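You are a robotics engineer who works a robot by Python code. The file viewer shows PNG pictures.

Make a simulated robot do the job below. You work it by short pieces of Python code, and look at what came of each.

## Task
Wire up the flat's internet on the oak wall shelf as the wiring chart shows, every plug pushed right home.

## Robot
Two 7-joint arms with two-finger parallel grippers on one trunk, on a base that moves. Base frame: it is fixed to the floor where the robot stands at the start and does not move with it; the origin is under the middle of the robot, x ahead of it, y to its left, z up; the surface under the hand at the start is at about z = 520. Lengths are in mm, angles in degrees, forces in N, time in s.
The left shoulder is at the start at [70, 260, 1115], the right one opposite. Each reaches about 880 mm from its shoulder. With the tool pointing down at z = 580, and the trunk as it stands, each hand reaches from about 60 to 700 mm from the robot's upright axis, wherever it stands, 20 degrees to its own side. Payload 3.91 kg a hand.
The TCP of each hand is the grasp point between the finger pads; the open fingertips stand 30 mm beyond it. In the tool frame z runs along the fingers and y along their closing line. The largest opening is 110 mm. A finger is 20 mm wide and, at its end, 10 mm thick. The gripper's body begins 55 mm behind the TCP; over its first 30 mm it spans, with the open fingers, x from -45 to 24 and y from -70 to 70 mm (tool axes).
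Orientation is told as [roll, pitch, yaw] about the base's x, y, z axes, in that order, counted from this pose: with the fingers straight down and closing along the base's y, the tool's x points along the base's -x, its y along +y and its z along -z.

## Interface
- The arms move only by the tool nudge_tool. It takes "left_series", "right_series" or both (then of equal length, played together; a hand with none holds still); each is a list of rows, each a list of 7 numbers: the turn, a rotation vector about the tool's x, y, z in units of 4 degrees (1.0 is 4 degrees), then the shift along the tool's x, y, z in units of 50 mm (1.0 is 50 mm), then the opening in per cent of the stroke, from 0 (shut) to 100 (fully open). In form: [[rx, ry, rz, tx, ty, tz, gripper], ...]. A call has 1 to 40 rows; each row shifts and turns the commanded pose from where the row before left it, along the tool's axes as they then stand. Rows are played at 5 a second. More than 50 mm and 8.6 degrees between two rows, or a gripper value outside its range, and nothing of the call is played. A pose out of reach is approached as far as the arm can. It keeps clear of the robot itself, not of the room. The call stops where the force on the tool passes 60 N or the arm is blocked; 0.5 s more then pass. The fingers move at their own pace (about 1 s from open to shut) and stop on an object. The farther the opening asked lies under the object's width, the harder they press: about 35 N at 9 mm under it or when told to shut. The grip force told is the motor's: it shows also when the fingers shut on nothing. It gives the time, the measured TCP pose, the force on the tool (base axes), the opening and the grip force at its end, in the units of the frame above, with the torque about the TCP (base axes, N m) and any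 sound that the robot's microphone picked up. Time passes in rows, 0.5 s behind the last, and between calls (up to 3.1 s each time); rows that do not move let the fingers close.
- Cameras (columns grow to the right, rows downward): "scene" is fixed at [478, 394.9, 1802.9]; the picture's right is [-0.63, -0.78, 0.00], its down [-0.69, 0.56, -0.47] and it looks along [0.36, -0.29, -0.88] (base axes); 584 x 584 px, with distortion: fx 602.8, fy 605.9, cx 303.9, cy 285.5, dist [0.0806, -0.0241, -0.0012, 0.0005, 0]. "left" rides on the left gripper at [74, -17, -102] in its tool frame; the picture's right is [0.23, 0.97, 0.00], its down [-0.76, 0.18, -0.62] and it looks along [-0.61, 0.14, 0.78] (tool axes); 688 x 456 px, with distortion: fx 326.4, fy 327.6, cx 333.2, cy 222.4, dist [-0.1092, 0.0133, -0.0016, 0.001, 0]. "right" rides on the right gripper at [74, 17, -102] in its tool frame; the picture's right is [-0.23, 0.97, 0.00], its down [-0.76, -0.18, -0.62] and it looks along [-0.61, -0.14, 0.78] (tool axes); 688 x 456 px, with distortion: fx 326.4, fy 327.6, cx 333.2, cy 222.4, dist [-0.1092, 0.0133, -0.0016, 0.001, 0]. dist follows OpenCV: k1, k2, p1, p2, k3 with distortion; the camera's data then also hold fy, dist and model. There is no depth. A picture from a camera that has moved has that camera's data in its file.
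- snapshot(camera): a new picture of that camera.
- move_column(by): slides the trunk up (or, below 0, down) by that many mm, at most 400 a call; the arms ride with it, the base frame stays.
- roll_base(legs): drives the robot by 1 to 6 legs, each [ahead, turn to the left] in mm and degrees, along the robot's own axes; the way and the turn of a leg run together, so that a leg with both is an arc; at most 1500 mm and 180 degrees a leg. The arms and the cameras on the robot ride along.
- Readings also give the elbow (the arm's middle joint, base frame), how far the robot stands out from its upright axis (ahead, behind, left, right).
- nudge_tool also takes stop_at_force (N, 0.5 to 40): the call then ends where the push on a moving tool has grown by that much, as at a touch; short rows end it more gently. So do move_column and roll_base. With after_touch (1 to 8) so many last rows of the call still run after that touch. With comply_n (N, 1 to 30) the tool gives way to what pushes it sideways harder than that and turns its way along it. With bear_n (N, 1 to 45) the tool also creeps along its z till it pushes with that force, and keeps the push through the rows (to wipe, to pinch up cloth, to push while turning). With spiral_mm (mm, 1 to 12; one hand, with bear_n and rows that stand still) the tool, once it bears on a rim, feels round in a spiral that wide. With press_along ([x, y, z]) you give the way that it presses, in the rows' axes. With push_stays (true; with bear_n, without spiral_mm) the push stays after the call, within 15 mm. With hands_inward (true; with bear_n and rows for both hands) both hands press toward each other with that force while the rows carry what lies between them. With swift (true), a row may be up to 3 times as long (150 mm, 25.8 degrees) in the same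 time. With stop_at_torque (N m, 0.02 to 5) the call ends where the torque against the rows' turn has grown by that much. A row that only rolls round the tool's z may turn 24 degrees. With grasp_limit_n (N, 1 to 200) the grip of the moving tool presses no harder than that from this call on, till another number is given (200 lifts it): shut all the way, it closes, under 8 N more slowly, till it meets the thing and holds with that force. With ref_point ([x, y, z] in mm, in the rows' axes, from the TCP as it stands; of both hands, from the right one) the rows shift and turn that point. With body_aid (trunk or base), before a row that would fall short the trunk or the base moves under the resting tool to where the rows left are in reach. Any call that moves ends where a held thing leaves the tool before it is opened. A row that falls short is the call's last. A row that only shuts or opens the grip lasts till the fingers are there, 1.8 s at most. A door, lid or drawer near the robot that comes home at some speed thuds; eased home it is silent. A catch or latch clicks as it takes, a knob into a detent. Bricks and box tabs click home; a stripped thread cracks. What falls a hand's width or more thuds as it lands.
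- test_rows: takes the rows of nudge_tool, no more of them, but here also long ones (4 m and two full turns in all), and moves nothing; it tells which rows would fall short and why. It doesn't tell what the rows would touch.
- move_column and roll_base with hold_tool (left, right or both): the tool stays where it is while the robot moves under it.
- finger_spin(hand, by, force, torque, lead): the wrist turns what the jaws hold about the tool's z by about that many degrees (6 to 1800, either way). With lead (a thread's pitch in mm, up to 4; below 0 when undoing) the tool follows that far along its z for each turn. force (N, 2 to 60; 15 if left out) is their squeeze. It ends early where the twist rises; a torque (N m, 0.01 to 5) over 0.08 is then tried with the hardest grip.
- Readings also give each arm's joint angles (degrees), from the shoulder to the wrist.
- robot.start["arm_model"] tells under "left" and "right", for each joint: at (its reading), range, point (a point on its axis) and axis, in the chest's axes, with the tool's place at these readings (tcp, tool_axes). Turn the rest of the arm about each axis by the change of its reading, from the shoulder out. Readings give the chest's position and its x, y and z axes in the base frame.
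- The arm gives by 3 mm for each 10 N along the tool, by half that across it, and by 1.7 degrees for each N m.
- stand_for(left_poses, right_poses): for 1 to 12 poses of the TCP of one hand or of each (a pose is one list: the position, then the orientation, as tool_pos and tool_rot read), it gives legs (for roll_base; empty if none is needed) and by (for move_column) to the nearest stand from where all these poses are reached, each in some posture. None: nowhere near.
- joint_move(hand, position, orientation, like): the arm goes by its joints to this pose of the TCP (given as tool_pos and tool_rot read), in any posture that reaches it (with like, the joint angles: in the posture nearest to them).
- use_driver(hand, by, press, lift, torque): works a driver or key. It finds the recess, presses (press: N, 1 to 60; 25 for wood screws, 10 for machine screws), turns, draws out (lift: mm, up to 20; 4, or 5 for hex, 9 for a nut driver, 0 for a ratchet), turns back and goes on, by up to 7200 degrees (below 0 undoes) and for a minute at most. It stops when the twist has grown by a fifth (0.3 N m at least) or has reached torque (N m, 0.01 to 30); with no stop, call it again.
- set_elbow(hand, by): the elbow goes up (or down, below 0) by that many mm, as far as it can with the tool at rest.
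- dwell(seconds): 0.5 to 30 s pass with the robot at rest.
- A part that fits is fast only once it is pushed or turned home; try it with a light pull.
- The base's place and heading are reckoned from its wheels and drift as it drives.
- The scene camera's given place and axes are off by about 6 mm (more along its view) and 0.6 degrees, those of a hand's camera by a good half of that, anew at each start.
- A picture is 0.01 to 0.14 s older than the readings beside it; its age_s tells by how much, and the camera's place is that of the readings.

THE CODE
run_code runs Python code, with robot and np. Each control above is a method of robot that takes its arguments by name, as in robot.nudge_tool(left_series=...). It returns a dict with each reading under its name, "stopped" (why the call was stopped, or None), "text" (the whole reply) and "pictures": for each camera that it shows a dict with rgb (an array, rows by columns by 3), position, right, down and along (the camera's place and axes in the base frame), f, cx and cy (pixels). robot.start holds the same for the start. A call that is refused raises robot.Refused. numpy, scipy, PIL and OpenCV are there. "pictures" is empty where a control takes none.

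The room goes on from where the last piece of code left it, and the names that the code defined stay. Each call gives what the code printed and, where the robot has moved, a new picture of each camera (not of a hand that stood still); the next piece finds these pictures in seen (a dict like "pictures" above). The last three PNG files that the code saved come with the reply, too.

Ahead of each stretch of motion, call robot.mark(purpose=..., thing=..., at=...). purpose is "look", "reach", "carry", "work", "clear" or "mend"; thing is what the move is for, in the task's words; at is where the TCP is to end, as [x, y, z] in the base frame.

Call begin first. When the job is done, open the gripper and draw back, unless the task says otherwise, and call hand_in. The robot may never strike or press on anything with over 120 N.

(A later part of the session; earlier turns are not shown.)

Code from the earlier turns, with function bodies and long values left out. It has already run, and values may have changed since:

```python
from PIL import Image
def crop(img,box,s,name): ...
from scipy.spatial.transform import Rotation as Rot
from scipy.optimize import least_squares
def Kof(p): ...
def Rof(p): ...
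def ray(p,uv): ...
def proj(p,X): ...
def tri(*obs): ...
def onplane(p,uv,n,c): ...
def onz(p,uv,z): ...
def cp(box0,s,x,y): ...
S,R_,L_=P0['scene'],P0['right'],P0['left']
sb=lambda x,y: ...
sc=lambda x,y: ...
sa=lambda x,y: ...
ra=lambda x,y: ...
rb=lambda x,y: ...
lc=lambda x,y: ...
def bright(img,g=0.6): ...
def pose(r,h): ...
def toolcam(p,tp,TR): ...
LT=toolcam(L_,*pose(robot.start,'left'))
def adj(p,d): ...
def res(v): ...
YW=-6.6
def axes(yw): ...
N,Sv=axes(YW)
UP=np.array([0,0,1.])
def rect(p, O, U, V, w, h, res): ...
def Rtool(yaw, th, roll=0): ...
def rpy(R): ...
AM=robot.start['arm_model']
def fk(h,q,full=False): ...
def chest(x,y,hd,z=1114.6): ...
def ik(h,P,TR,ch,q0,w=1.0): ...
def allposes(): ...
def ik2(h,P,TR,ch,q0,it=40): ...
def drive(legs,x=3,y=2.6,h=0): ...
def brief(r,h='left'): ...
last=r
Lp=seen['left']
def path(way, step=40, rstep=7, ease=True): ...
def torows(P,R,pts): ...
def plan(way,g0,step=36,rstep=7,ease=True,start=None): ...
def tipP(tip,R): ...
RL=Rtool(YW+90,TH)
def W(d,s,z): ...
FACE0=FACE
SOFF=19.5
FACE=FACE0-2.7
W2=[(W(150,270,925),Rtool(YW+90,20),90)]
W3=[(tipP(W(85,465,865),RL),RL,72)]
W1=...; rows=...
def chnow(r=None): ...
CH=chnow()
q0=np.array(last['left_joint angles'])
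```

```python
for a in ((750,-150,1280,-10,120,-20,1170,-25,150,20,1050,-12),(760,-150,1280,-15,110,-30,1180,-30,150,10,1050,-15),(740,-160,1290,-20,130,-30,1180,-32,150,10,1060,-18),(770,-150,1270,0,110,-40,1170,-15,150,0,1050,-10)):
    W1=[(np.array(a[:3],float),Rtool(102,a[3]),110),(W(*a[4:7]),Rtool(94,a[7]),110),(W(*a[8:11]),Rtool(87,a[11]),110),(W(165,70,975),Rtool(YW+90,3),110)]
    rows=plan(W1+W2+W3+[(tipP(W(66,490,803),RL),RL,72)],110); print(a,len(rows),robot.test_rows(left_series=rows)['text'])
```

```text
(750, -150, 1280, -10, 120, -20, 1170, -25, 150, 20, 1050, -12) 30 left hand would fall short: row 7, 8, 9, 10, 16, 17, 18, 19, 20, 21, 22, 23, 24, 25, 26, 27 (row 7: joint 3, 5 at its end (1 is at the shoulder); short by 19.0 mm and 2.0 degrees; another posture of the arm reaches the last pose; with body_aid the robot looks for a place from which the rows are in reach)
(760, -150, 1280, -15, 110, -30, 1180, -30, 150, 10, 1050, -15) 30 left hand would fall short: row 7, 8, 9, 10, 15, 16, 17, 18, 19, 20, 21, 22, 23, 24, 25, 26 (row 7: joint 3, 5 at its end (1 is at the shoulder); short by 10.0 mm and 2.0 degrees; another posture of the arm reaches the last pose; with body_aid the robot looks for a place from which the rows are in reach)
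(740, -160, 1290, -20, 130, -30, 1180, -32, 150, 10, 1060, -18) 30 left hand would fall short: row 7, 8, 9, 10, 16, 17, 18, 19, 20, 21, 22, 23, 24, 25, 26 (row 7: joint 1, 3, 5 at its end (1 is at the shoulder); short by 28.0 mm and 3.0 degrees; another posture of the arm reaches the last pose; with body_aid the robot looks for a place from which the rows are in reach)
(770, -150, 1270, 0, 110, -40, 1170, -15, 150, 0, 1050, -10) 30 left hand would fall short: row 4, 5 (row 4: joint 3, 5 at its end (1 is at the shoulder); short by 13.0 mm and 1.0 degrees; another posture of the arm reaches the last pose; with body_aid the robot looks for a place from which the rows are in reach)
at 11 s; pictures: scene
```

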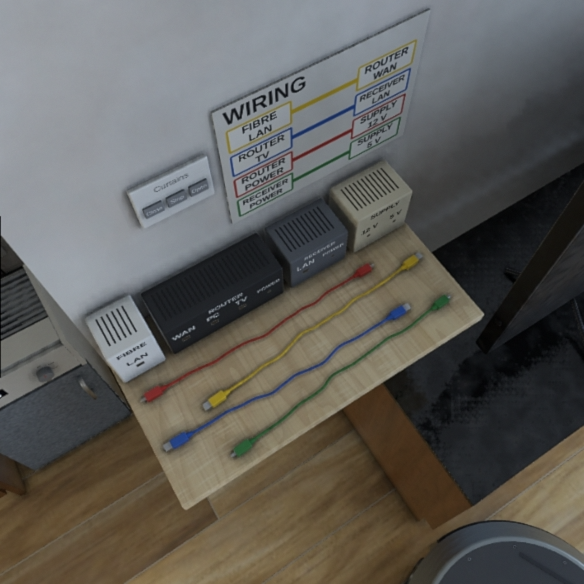

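```python
def sweep(qa,qb,n=11):
    for t in np.linspace(0,1,n):
        p,R,pts,ax=fk('left',qa+(qb-qa)*t,True); p=CH[1]@p+CH[0]; R=CH[1]@R; pts=pts@CH[1].T+CH[0]
        print('  ',round(t,1),'tip',(p+30*R[:,2]).round(),'z',R[:,2].round(2),'wrist',pts[5].round(),'elb',pts[3].round())
for P,R in ((W(165,70,975),Rtool(YW+90,5)),(W(165,130,960),Rtool(YW+90,12))):
    q,e,m,pts=ik2('left',P,R,CH,[50,85,-90,100,-40,-10,90],60); print(P,q.round(),e,m); sweep(q0,q)
```

```text
[711.4    7.79 975.  ] [ 51.  88. -77. 114. -72. -12.  87.] 2.1268859807002749e-13 12.434287381034522
   0.0 tip [ 628. -251. 1308.] z [-0.  0. -1.] wrist [ 628. -251. 1528.] elb [ 639.   -4. 1591.]
   0.1 tip [ 628. -253. 1249.] z [-0.06  0.02 -1.  ] wrist [ 641. -257. 1468.] elb [ 668.  -15. 1545.]
   0.2 tip [ 626. -249. 1192.] z [-0.12  0.02 -0.99] wrist [ 652. -254. 1411.] elb [ 691.  -15. 1498.]
   0.3 tip [ 626. -237. 1140.] z [-0.17  0.02 -0.99] wrist [ 662. -242. 1357.] elb [ 709.   -6. 1453.]
   0.4 tip [ 628. -218. 1092.] z [-0.2   0.02 -0.98] wrist [ 671. -222. 1308.] elb [ 722.   11. 1411.]
   0.5 tip [ 632. -193. 1050.] z [-0.22  0.01 -0.98] wrist [ 680. -195. 1265.] elb [ 731.   36. 1376.]
   0.6 tip [ 640. -161. 1014.] z [-0.21  0.01 -0.98] wrist [ 687. -163. 1229.] elb [ 735.   67. 1349.]
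   0.7 tip [ 653. -124.  984.] z [-0.19  0.01 -0.98] wrist [ 694. -126. 1200.] elb [ 735.  100. 1331.]
   0.8 tip [669. -82. 962.] z [-0.14  0.02 -0.99] wrist [ 700.  -87. 1180.] elb [ 733.  135. 1323.]
   0.9 tip [689. -37. 949.] z [-0.07  0.05 -1.  ] wrist [ 705.  -47. 1168.] elb [ 729.  168. 1325.]
   1.0 tip [712.  10. 945.] z [ 0.01  0.09 -1.  ] wrist [ 710.   -9. 1164.] elb [ 723.  197. 1337.]
[718.3   67.39 960.  ] [ 39.  90. -72. 113. -71. -14.  85.] 2.4116620165382783e-13 12.909391709758808
   0.0 tip [ 628. -251. 1308.] z [-0.  0. -1.] wrist [ 628. -251. 1528.] elb [ 639.   -4. 1591.]
   0.1 tip [ 627. -253. 1242.] z [-0.07  0.03 -1.  ] wrist [ 643. -259. 1461.] elb [ 670.  -17. 1540.]
   0.2 tip [ 625. -246. 1179.] z [-0.14  0.04 -0.99] wrist [ 655. -255. 1397.] elb [ 694.  -18. 1488.]
   0.3 tip [ 624. -230. 1121.] z [-0.19  0.05 -0.98] wrist [ 665. -240. 1337.] elb [ 712.   -7. 1438.]
   0.4 tip [ 625. -205. 1068.] z [-0.23  0.05 -0.97] wrist [ 675. -216. 1282.] elb [ 725.   14. 1394.]
   0.5 tip [ 630. -173. 1023.] z [-0.24  0.05 -0.97] wrist [ 683. -183. 1236.] elb [ 732.   43. 1358.]
   0.6 tip [ 639. -133.  984.] z [-0.23  0.05 -0.97] wrist [ 691. -145. 1198.] elb [ 735.   78. 1332.]
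   0.7 tip [653. -86. 955.] z [-0.2   0.07 -0.98] wrist [ 698. -101. 1170.] elb [ 734.  115. 1318.]
   0.8 tip [671. -35. 935.] z [-0.15  0.1  -0.98] wrist [ 704.  -56. 1152.] elb [ 730.  152. 1315.]
   0.9 tip [693.  20. 927.] z [-0.07  0.15 -0.99] wrist [ 709.  -12. 1144.] elb [ 725.  185. 1325.]
   1.0 tip [719.  74. 931.] z [ 0.02  0.21 -0.98] wrist [ 714.   28. 1146.] elb [ 720.  211. 1344.]
at 11 s; pictures: none, as the robot has not moved
```

```python
for a in ((800,-150,1270,0,805,-115,1120,-5,130,30,1010,-5),(790,-140,1270,0,790,-100,1130,-12,140,30,1020,-10),(770,-150,1260,0,770,-115,1120,-12,150,20,1010,-10),(810,-140,1290,0,815,-110,1150,0,120,10,1010,0)):
    W1=[(np.array(a[:3],float),Rtool(102,a[3]),110),(np.array(a[4:7],float),Rtool(94,a[7]),110),(W(*a[8:11]),Rtool(87,a[11]),110),(W(160,100,950),Rtool(YW+90,5),110)]
    rows=plan(W1+W2+W3+[(tipP(W(66,490,803),RL),RL,72)],110); print(a,len(rows),robot.test_rows(left_series=rows)['text'])
```

```text
(800, -150, 1270, 0, 805, -115, 1120, -5, 130, 30, 1010, -5) 32 left hand would fall short: row 4, 5 (row 4: joint 3, 5 at its end (1 is at the shoulder); short by 26.0 mm and 1.0 degrees; another posture of the arm reaches the last pose; with body_aid the robot looks for a place from which the rows are in reach)
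(790, -140, 1270, 0, 790, -100, 1130, -12, 140, 30, 1020, -10) 31 left hand would fall short: row 4, 5 (row 4: joint 3, 5 at its end (1 is at the shoulder); short by 32.0 mm and 1.0 degrees; another posture of the arm reaches the last pose; with body_aid the robot looks for a place from which the rows are in reach)
(770, -150, 1260, 0, 770, -115, 1120, -12, 150, 20, 1010, -10) 31 left hand would fall short: row 5 (row 5: joint 3, 5 at its end (1 is at the shoulder); short by 31.0 mm and 2.0 degrees; another posture of the arm reaches the last pose; with body_aid the robot looks for a place from which the rows are in reach)
(810, -140, 1290, 0, 815, -110, 1150, 0, 120, 10, 1010, 0) 32 left hand would fall short: row 3, 4, 5, 6 (row 3: joint 3, 5 at its end (1 is at the shoulder); short by 8.0 mm and 0.0 degrees; another posture of the arm reaches the last pose; with body_aid the robot looks for a place from which the rows are in reach)
at 11 s; pictures: scene
```

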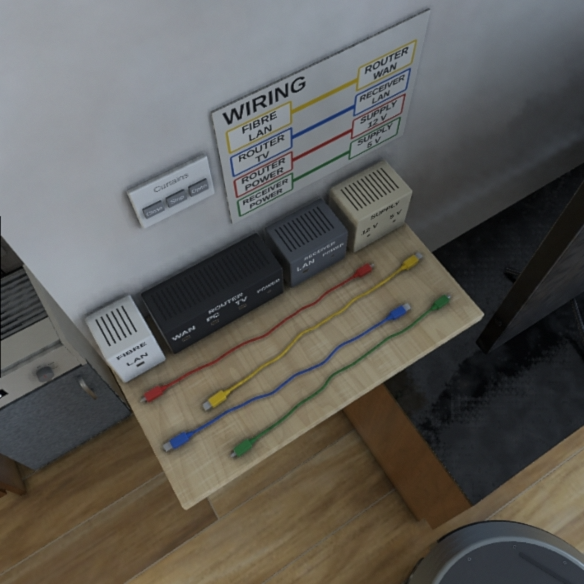

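```python
def fkb(q):
    p,R,pts,ax=fk('left',q,True); return CH[1]@p+CH[0],CH[1]@R,pts@CH[1].T+CH[0]
def tvdist(X):
    # TV box in shelf axes
    a=np.array([X@N,X@Sv,X[2]]); c0=np.array([609,-208,0.]); lo=np.array([c0@N-15,-2000,0]); hi=np.array([c0@N+70,c0@Sv,1200])
    return np.linalg.norm(np.maximum(0,np.maximum(lo-a,a-hi)))
def clear(q):
    p,R,pts=fkb(q); hp=[p+R@np.array(v,float) for v in([0,65,30],[0,-65,30],[-45,70,-55],[-45,-70,-55],[24,70,-55],[24,-70,-55],[95,0,-102])]
    return min([tvdist(x) for x in hp]+[tvdist(pts[5])-55,tvdist(pts[4])-55]),min([FACE+85-x@N for x in hp]+[FACE+85-pts[5]@N-55,FACE+85-pts[3]@N-65])
Pt,Rt=W(160,100,955),Rtool(YW+90,5)
q1=ik2('left',Pt,Rt,CH,[50,85,-90,100,-40,-10,90],60)[0]; print(q1)
rg=np.array(AM['left']['range'])
def bez(qa,qm,qn,qb,t): return (1-t)**3*qa+3*t*(1-t)**2*qm+3*t*t*(1-t)*qn+t**3*qb
ts=np.linspace(0,1,17)
def cost(v):
    qs=np.array([bez(q0,v[:7],v[7:],q1,t) for t in ts]); r=list(0.3*np.diff(qs,axis=0).ravel())
    F=[fkb(q) for q in qs]
    r+=list(0.1*np.diff([f[0] for f in F],axis=0).ravel())+list(25*np.diff([f[1] for f in F],axis=0).ravel())
    for t,q in zip(ts,qs):
        a,b=clear(q); r+=[max(0,75-a),max(0,90-b)]
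        r+=list(2*np.maximum(0,min(1,4*t)*9-np.minimum(q-rg[:,0],rg[:,1]-q)))
    return np.array(r)
s=least_squares(cost,np.r_[q0+(q1-q0)/3,q0+2*(q1-q0)/3],max_nfev=25); vb=s.x
for t in ts:
    q=bez(q0,vb[:7],vb[7:],q1,t); p,R,pts=fkb(q); print(q.round(),p.round(),R[:,2].round(2),np.round(clear(q)))
```

```text
[ 38.66  90.32 -72.07 111.88 -63.52 -12.36  82.04]
[ 143.   40. -132.   97.  -84.   37.  134.] [ 628. -251. 1338.] [-0.  0. -1.] [109. 220.]
[ 146.   47. -134.  107.  -81.   37.  138.] [ 623. -209. 1313.] [-0.05  0.   -1.  ] [ 85. 228.]
[ 148.   53. -135.  116.  -78.   35.  141.] [ 614. -176. 1283.] [-0.1   0.01 -0.99] [ 75. 222.]
[ 147.   59. -136.  122.  -77.   32.  142.] [ 604. -151. 1253.] [-0.14  0.01 -0.99] [ 75. 209.]
[ 145.   64. -136.  127.  -76.   29.  142.] [ 595. -133. 1223.] [-0.18  0.01 -0.98] [ 85. 198.]
[ 142.   68. -134.  130.  -75.   26.  140.] [ 590. -119. 1195.] [-0.2   0.   -0.98] [ 74. 190.]
[ 137.   71. -132.  132.  -75.   21.  138.] [ 588. -109. 1167.] [-0.22 -0.01 -0.98] [ 75. 184.]
[ 130.   75. -130.  132.  -75.   17.  134.] [ 590. -100. 1140.] [-0.22 -0.01 -0.98] [ 75. 180.]
[ 123.   77. -126.  132.  -75.   13.  130.] [ 596.  -91. 1113.] [-0.21 -0.02 -0.98] [ 80. 179.]
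[ 115.   80. -122.  130.  -75.    8.  125.] [ 606.  -80. 1086.] [-0.2  -0.01 -0.98] [ 86. 179.]
[ 105.   82. -117.  128.  -75.    4.  119.] [ 619.  -67. 1060.] [-0.17 -0.   -0.98] [ 94. 181.]
[  95.   83. -111.  126.  -75.   -1.  113.] [ 634.  -51. 1034.] [-0.14  0.02 -0.99] [106. 184.]
[  85.   85. -105.  123.  -74.   -4.  107.] [ 651.  -31. 1011.] [-0.11  0.04 -0.99] [120. 187.]
[ 74.  86. -98. 120. -73.  -7. 101.] [669. -11. 991.] [-0.08  0.07 -0.99] [137. 191.]
[ 62.  88. -90. 117. -70. -10.  94.] [686.  10. 974.] [-0.04  0.09 -1.  ] [152. 194.]
[ 50.  89. -81. 114. -67. -12.  88.] [704.  27. 962.] [-0.02  0.1  -1.  ] [167. 187.]
[ 39.  90. -72. 112. -64. -12.  82.] [720.  37. 955.] [ 0.01  0.09 -1.  ] [183. 175.]
at 11 s; pictures: none, as the robot has not moved
```

```python
P,R=pose(last,'left')
ptsA=[fkb(bez(q0,vb[:7],vb[7:],q1,t))[:2]+(110,) for t in np.r_[0.02,np.linspace(0.06,0.94,17),0.98,1]]
rowsA=torows(P,R,ptsA); a=np.array(rowsA); print(np.linalg.norm(a[:,3:6],axis=1).max(),np.linalg.norm(a[:,:3],axis=1).max())
rowsB=plan(W2+W3+[(tipP(W(66,490,803),RL),RL,72)],110,start=ptsA[-1][:2])
print(len(rowsA),len(rowsB),robot.test_rows(left_series=rowsA+rowsB)['text'])
```

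```text
0.8013959884676801 0.709298657381791
20 15 every row is in reach
at 11 s; pictures: scene
```

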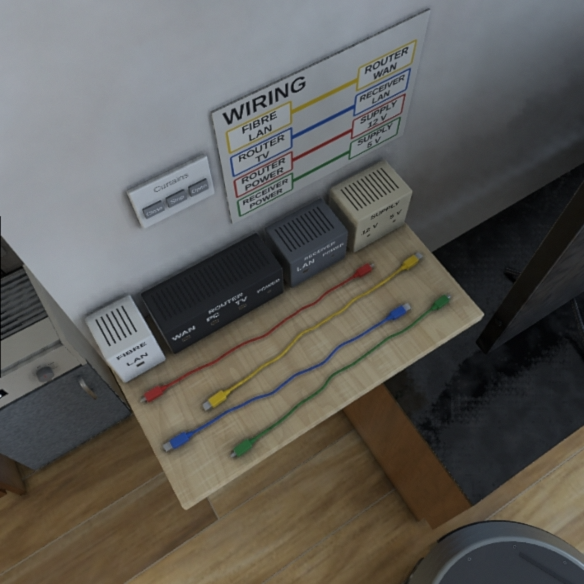

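```python
VIEWS=[]
def keep(r,tag,n=0):
    p=dict(r['pictures']['left']); imgs=[p['rgb'].astype(float)]
    for i in range(n): imgs.append(robot.snapshot(camera='left')['pictures']['left']['rgb'].astype(float))
    if n: p['rgb']=np.mean(imgs[1:],0).round().astype(np.uint8)
    tp,TR=pose(r,'left'); VIEWS.append(dict(tag=tag,pic=p,tp=tp,TR=TR,w=r['left_gripper_width'])); return len(VIEWS)-1
def go(rows,tag=None,n=4,**kw):
    global last
    r=robot.nudge_tool(left_series=rows,**kw); last=r; brief(r)
    for ln in r['text'].split('\n'):
        if not ln.startswith(('left_','right_','time_s','trunk','robot x','stands','chest')): print('>>',ln)
    if tag: print('view',keep(r,tag,n))
    return r
robot.mark(purpose='reach',thing='left plug of the red cable',at=[float(v) for v in tipP(W(66,490,803),RL)])
r=go(rowsA,'in1'); print(ptsA[-1][0],rpy(ptsA[-1][1]))
```

```text
t 16.6 stopped None pos [718.6, 35.9, 956.7] rot [-0.2, 4.9, -96.5] F [0.3, 0.0, 0.9] T [0.01, 0.01, 0.02] w 109.8 gf 0.0 q [109.2, 90.8, -141.4, 112.0, -64.7, -12.4, 81.8] elb [718.6, 215.0, 1341.5]
>> left joints allow a turn about the tool's z of: [250.0, -90.0]
Traceback (most recent call last):
  File "code21", line 16, in <module>
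    r=go(rowsA,'in1'); print(ptsA[-1][0],rpy(ptsA[-1][1]))
  File "code21", line 13, in go
    if tag: print('view',keep(r,tag,n))
                         ~~~~^^^^^^^^^
  File "code21", line 4, in keep
    p=dict(r['pictures']['left']); imgs=[p['rgb'].astype(float)]
           ~~~~~~~~~~~~~^^^^^^^^
KeyError: 'left'
at 17 s; pictures: scene, left
```

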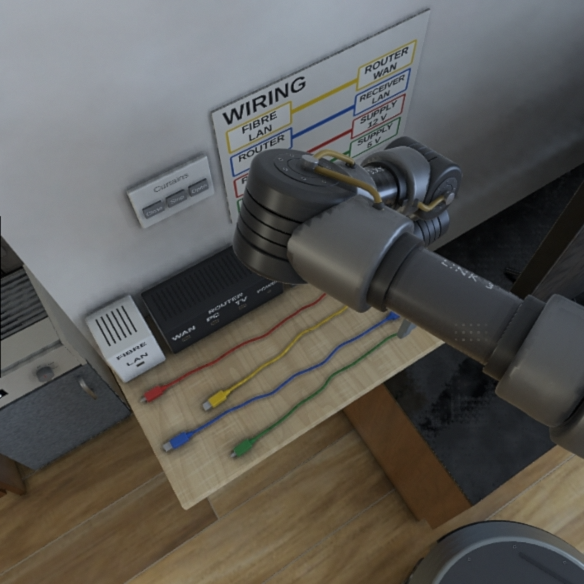

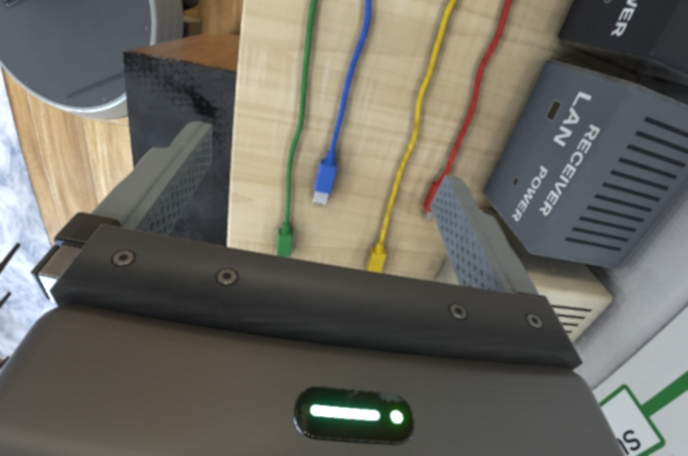

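```python
def keep(r,tag,n=4):
    ps=[robot.snapshot(camera='left') for i in range(n)]
    p=dict(ps[-1]['pictures']['left']); p['rgb']=np.mean([q['pictures']['left']['rgb'].astype(float) for q in ps],0).round().astype(np.uint8)
    tp,TR=pose(r,'left'); VIEWS.append(dict(tag=tag,pic=p,tp=tp,TR=TR,w=r['left_gripper_width'])); return len(VIEWS)-1
print(robot.snapshot(camera='left')['text'])
VIEWS.append(dict(tag='top',pic=Lp,tp=np.array([628.7,-251.6,1337.0]),TR=Rot.from_euler('z',-69.3,degrees=True).as_matrix()@np.diag([-1,1,-1.]),w=109.8))
i=keep(last,'in1'); v=VIEWS[i]
for v in VIEWS:
    c=toolcam(v['pic'],v['tp'],v['TR']); print(c['position'],c['right'].round(4),c['along'].round(4))
print(LT['position'])
crop(VIEWS[i]['pic']['rgb'],(430,0,688,270),4,'a.png')
rows=plan(W2+W3+[(tipP(W(66,490,803),RL),RL,72)],110); print(robot.test_rows(left_series=rows)['text'])
```

```text
taken
[  75.72  -16.5  -102.2 ] [ 0.23  0.97 -0.  ] [-0.61  0.14  0.78]
[  76.09  -15.75 -102.02] [ 0.23  0.97 -0.  ] [-0.61  0.14  0.78]
[  74.1  -15.4 -102.5]
every row is in reach
at 17 s; pictures: scene, a.png
```

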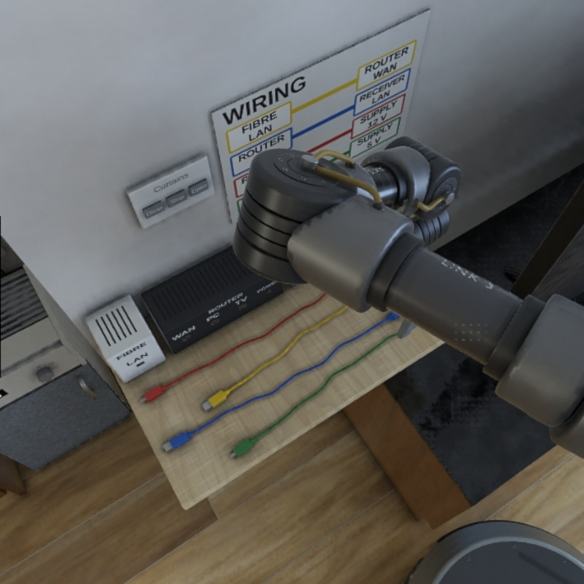

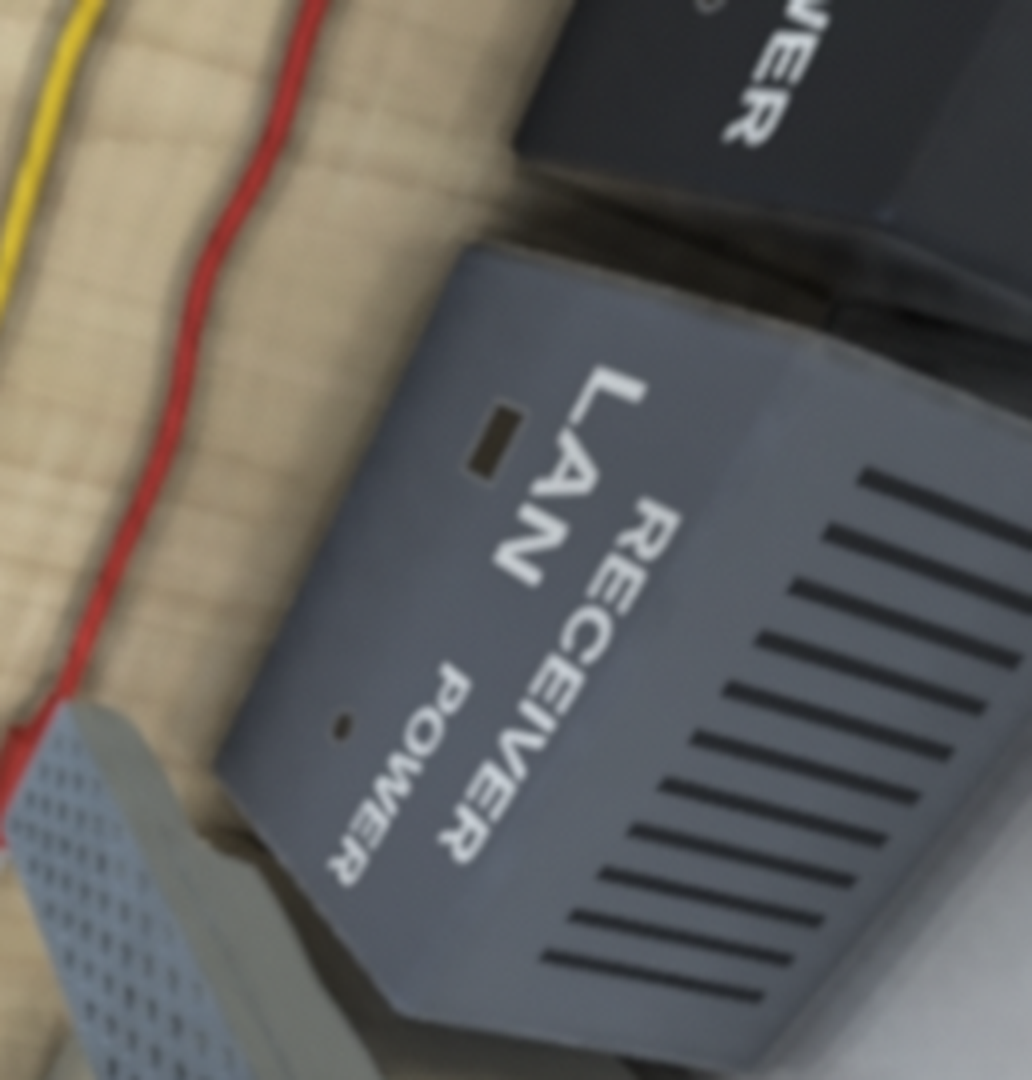

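```python
CH=chnow(); qn=np.array(last['left_joint angles'])
W2=[(W(150,290,925),Rtool(YW+90,22),110)]
q2,e,m,pts=ik2('left',W2[0][0],W2[0][1],CH,[20,85,-80,100,-40,-10,90],80); print(q2.round(),e,m); sweep(qn,q2)
for k,(P,R) in allposes().items():
    j7=(90 if k[-1]=='L' else -90 if k[-1]=='R' else 0)
    q,e,m,pts=ik2('left',P+np.array([0,20,0])*(k[-1] in 'LR'),R,CH,[40,75,-95,80,-35,-10,j7],50); print(k,q.round(),round(e,1),round(m),pts[3].round())
```

```text
[  5.  97. -68. 103. -48. -12.  71.] 1.9691137908567693e-13 36.354475831357014
   0.0 tip [720.  39. 927.] z [ 0.01  0.08 -1.  ] wrist [ 718.   21. 1147.] elb [ 718.  215. 1343.]
   0.1 tip [717.  58. 916.] z [-0.01  0.11 -0.99] wrist [ 719.   35. 1135.] elb [ 716.  220. 1342.]
   0.2 tip [717.  79. 907.] z [-0.01  0.13 -0.99] wrist [ 720.   49. 1125.] elb [ 715.  226. 1342.]
   0.3 tip [717. 100. 900.] z [-0.02  0.16 -0.99] wrist [ 721.   65. 1118.] elb [ 713.  230. 1344.]
   0.4 tip [719. 122. 895.] z [-0.02  0.19 -0.98] wrist [ 723.   80. 1111.] elb [ 712.  234. 1348.]
   0.5 tip [723. 143. 892.] z [-0.01  0.22 -0.98] wrist [ 726.   95. 1107.] elb [ 711.  237. 1353.]
   0.6 tip [727. 164. 891.] z [-0.01  0.25 -0.97] wrist [ 729.  110. 1104.] elb [ 710.  238. 1359.]
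   0.7 tip [733. 185. 892.] z [ 0.    0.28 -0.96] wrist [ 732.  123. 1103.] elb [ 711.  238. 1365.]
   0.8 tip [739. 203. 893.] z [ 0.01  0.31 -0.95] wrist [ 736.  135. 1102.] elb [ 711.  236. 1371.]
   0.9 tip [746. 221. 895.] z [ 0.03  0.34 -0.94] wrist [ 740.  145. 1102.] elb [ 713.  232. 1377.]
   1.0 tip [753. 236. 897.] z [ 0.04  0.37 -0.93] wrist [ 743.  154. 1101.] elb [ 714.  226. 1382.]
redL [  2.  73. -82.  38. -36.  14.  43.] 0.0 36 [ 690.  218. 1222.]
bluL [ -8.  83. -83.  71. -24.  -3.  60.] 0.0 58 [ 701.  240. 1283.]
grnL [ -2.  85. -82.  92. -34. -20.  69.] 0.0 50 [ 707.  231. 1294.]
redR [  23.   77.  -83.   67.   -3.   23. -116.] 0.0 56 [ 712.  184. 1257.]
yelR [  31.   74.  -82.   75.  -12.   11. -116.] 0.0 56 [ 714.  158. 1246.]
grnR [  21.   77.  -79.   95.   -5.   -5. -115.] 0.0 49 [ 711.  184. 1254.]
fib [-28.  77. -92.  49.  40.  -6. -11.] 0.0 38 [ 674.  282. 1259.]
tv [ -2.  90. -83.  85.  10. -22. -30.] 0.0 57 [ 711.  233. 1327.]
v5 [ 43.  65. -76.  80. -45. -41. -24.] 0.0 39 [ 712.   93. 1227.]
at 17 s; pictures: none, as the robot has not moved
```

```python
r=robot.joint_move(hand='left',position=[float(v) for v in W2[0][0]],orientation=[float(v) for v in rpy(W2[0][1])],like=[float(v) for v in q2]); last=r; brief(r); print(W2[0][0],rpy(W2[0][1]))
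i=keep(last,'in2'); v=VIEWS[i]; c=toolcam(v['pic'],v['tp'],v['TR']); print(c['position'])
crop(v['pic']['rgb'],(400,0,688,290),4,'a.png')
```

```text
t 20.5 stopped None pos [751.8, 224.1, 925.4] rot [-0.1, 21.7, -96.3] F [-0.4, 0.1, 0.2] T [0.0, 0.03, -0.02] w 109.8 gf 0.0 q [9.6, 97.3, -72.0, 103.3, -48.1, -12.3, 70.8] elb [716.4, 229.1, 1382.6]
[751.59 224.6  925.  ] [  0.   22.  -96.6]
[  74.65  -17.09 -100.92]
at 20 s; pictures: scene, left, a.png
```

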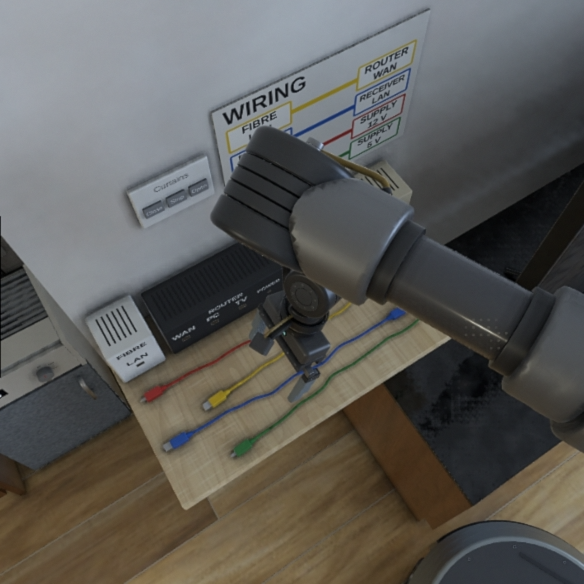

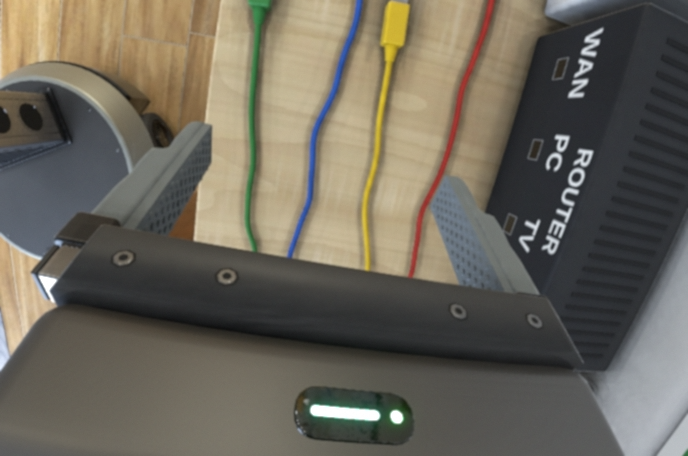

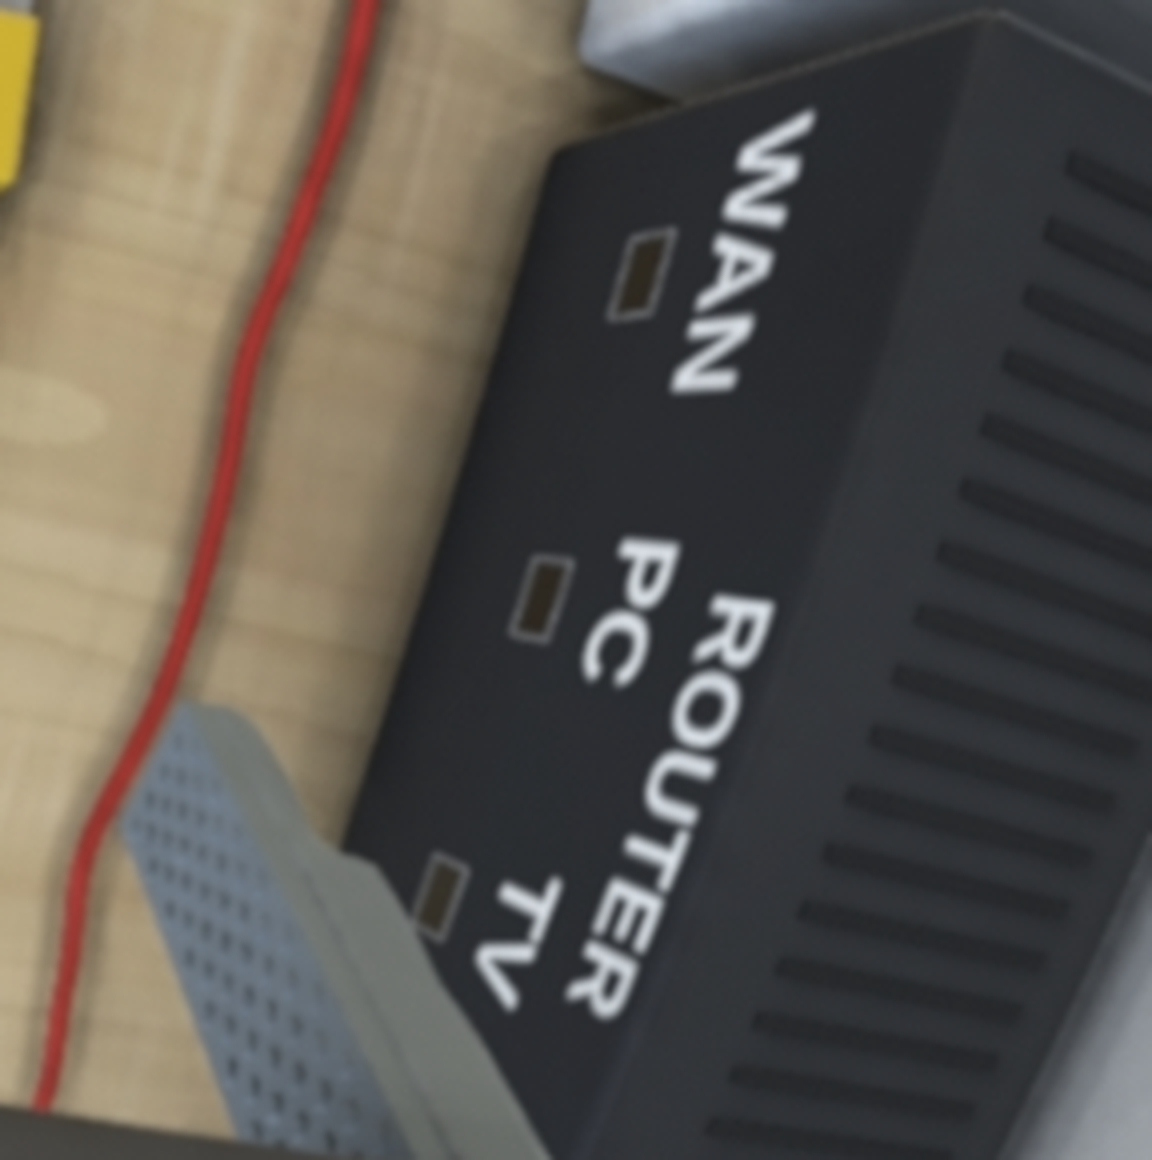

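```python
W3=[(tipP(W(98,462,858),RL),RL,72)]
rows=plan(W3,110)
r=go(rows,'in3'); print(W3[0][0],rpy(RL))
v=VIEWS[-1]; c=toolcam(v['pic'],v['tp'],v['TR']); print(c['position'])
crop(v['pic']['rgb'],(300,0,688,290),3.5,'a.png')
sc_=robot.snapshot(camera='scene')['pictures']['scene']; crop(bright(sc_['rgb']),(70,230,300,480),5,'b.png')
```

```text
t 22.6 stopped None pos [822.2, 375.4, 885.2] rot [0.2, 30.3, -96.7] F [0.6, -0.9, 0.2] T [-0.01, -0.01, 0.02] w 72.1 gf 0.1 q [-0.2, 90.0, -83.3, 74.7, -32.8, -0.8, 57.4] elb [709.9, 232.5, 1327.0]
>> left joints allow a turn about the tool's z of: [230.0, -110.0]
view 3
[821.29 374.59 883.98] [  0.   30.  -96.6]
[  74.91  -16.89 -102.34]
at 23 s; pictures: scene, left, a.png, b.png
```

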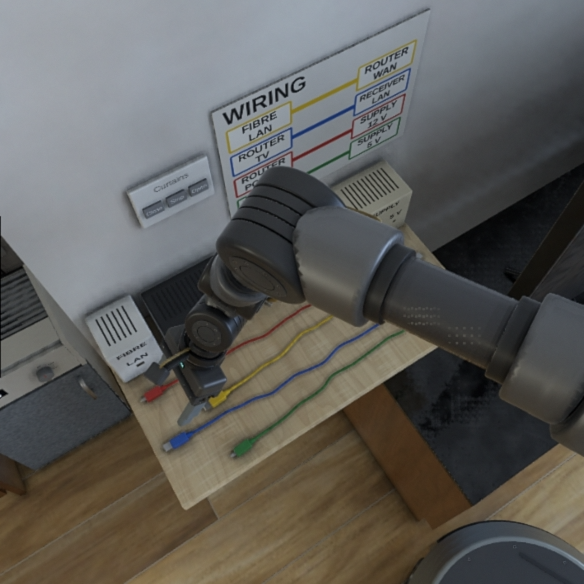

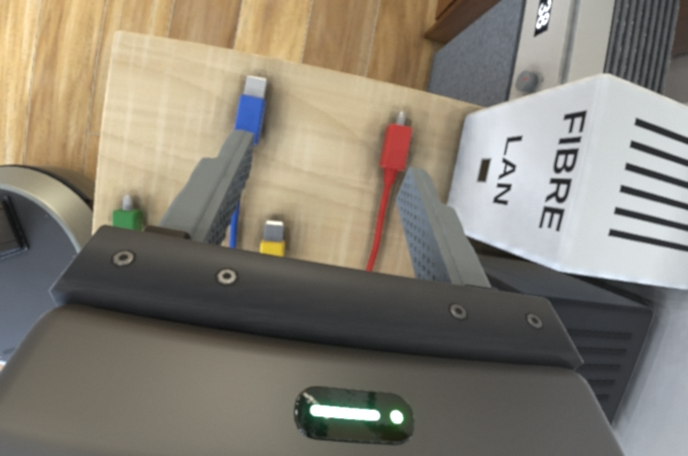

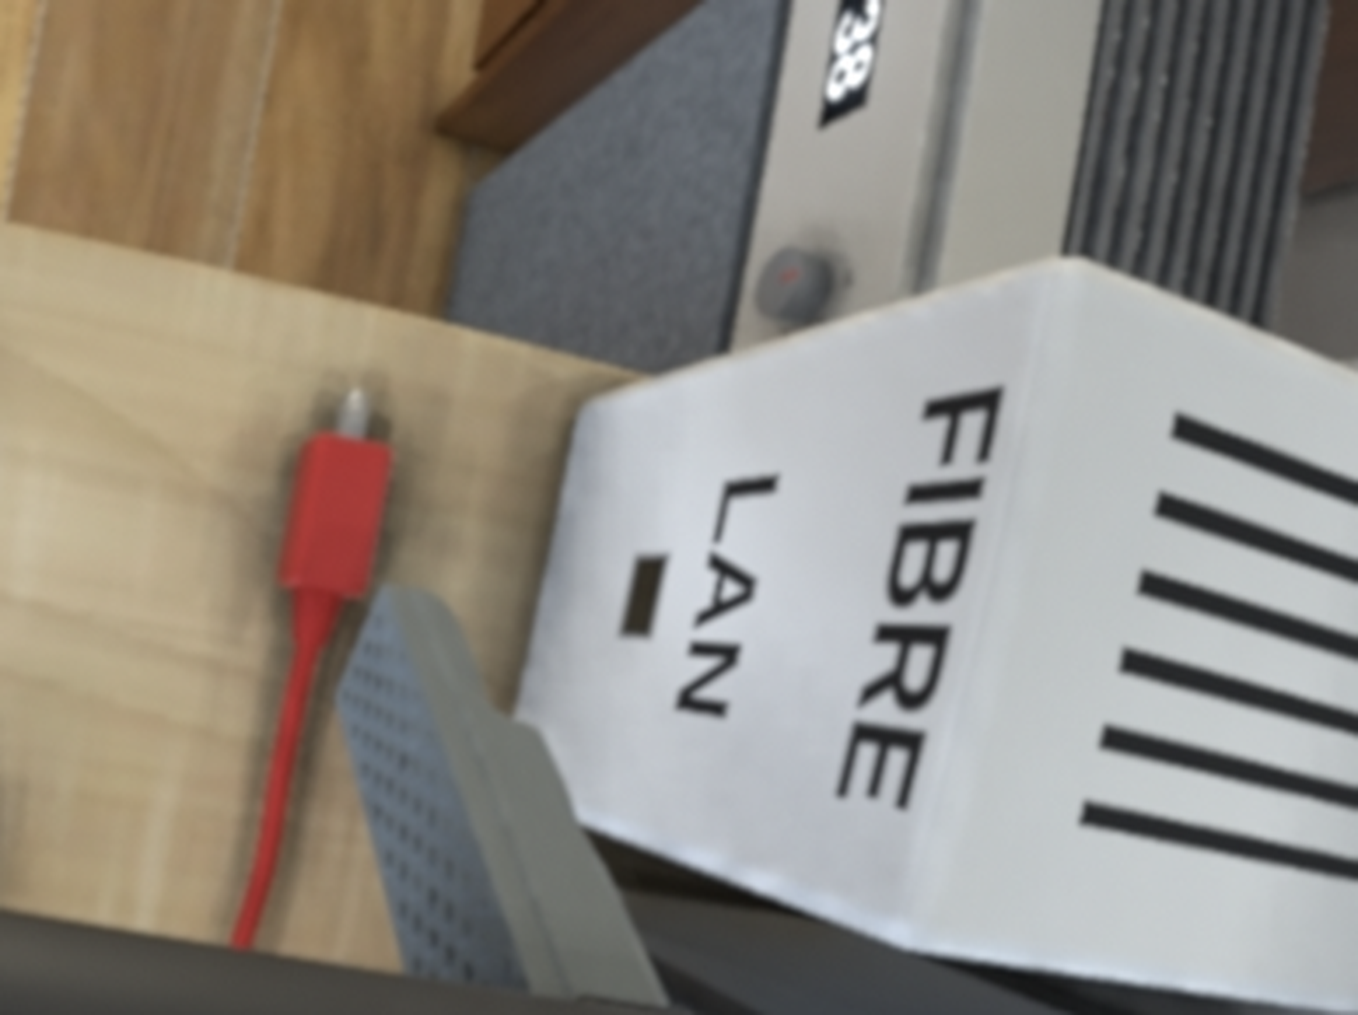

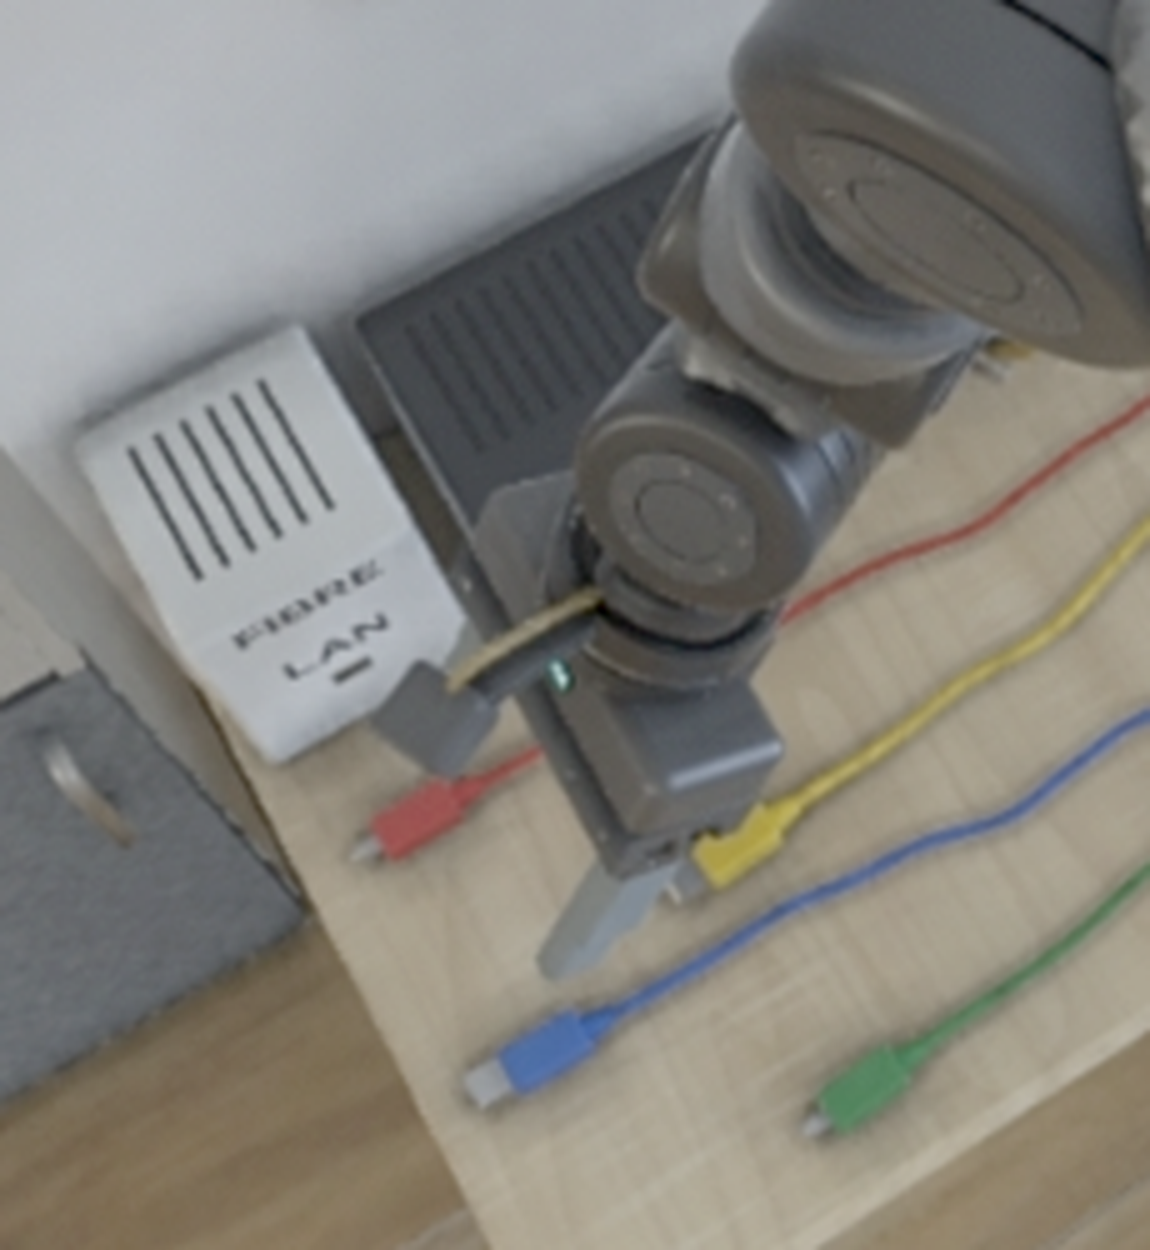

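```python
def montage(items,name,s=10,half=30):
    ims=[]
    for img,(u,v) in items:
        a=np.array(Image.fromarray(img).crop((u-half,v-half,u+half,v+half)).resize((2*half*s,2*half*s),Image.BICUBIC))
        ims.append(a)
    rows_=[np.hstack(ims[i:i+2]) for i in range(0,len(ims),2)]
    Image.fromarray(np.vstack(rows_)).save(name)
montage([(VIEWS[2]['pic']['rgb'],(205,145)),(VIEWS[0]['pic']['rgb'],(447,195)),(VIEWS[3]['pic']['rgb'],(245,155)),(VIEWS[3]['pic']['rgb'],(410,190))],'a.png')
CN=dict(VIEWS[3]['pic']); c=toolcam(VIEWS[3]['pic'],VIEWS[3]['tp'],VIEWS[3]['TR'])
cs=[toolcam(v['pic'],v['tp'],v['TR']) for v in VIEWS]
for c in cs: print(Rof(c).T.round(4).tolist())
al=np.array([-74,17,95.]); print(al/np.linalg.norm(al))
for w in (109.8,72.1):
    print(w,proj(cs[3],[[10,-w/2,30],[-10,-w/2,30],[10,w/2,30],[-10,w/2,30]]))
```

```text
[[0.2276, 0.9737, -0.0004], [-0.7613, 0.1777, -0.6235], [-0.6071, 0.1422, 0.7819]]
[[0.2276, 0.9738, -0.0013], [-0.7621, 0.1772, -0.6228], [-0.6062, 0.1428, 0.7824]]
[[0.2248, 0.9744, 0.0016], [-0.7618, 0.1768, -0.6233], [-0.6076, 0.139, 0.7821]]
[[0.2281, 0.9736, 0.0007], [-0.7624, 0.1791, -0.6218], [-0.6055, 0.1413, 0.7832]]
[-0.61  0.14  0.78]
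109.8 [[213.47 130.22]
 [212.76 169.99]
 [449.18 180.29]
 [432.29 213.15]]
72.1 [[256.58 138.81]
 [252.68 177.65]
 [412.49 172.01]
 [397.75 206.2 ]]
at 23 s; pictures: a.png
```

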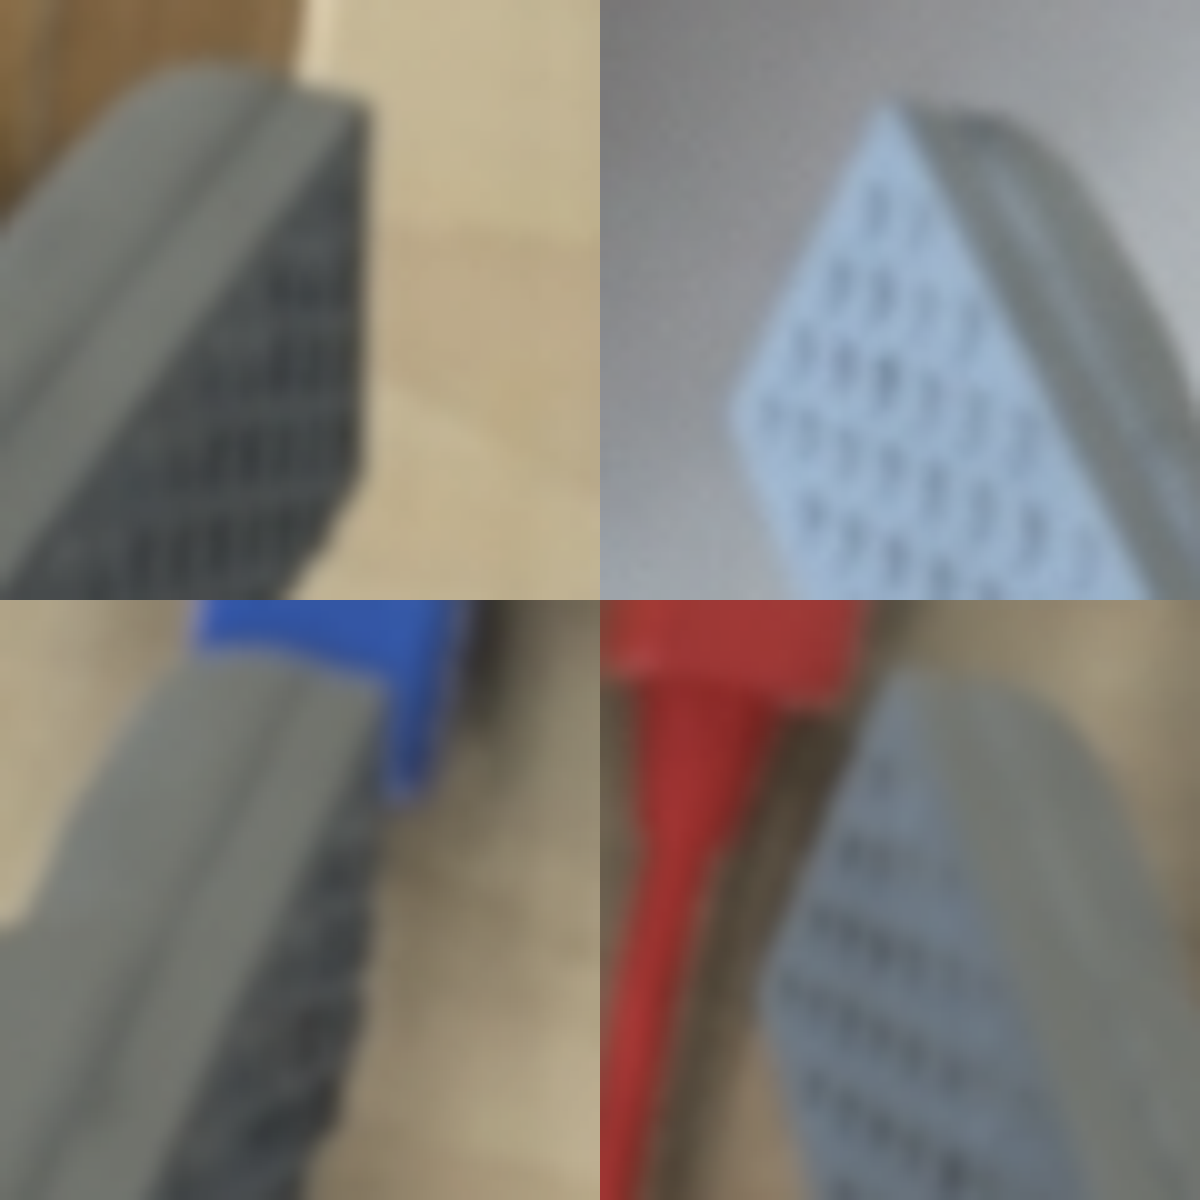

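```python
montage([(VIEWS[1]['pic']['rgb'],(324,182)),(VIEWS[2]['pic']['rgb'],(394,30)),(VIEWS[3]['pic']['rgb'],(253,105)),(VIEWS[3]['pic']['rgb'],(272,238))],'a.png')
montage([(S['rgb'],(398,312)),(S['rgb'],(216,399)),(S['rgb'],(178,441)),(S['rgb'],(153,394))],'b.png',s=15,half=20)
montage([(VIEWS[3]['pic']['rgb'],(397,142)),(VIEWS[3]['pic']['rgb'],(127,212)),(VIEWS[3]['pic']['rgb'],(484,170)),(VIEWS[3]['pic']['rgb'],(120,40))],'c.png',s=8,half=38)
```

```text
at 23 s; pictures: a.png, b.png, c.png
```

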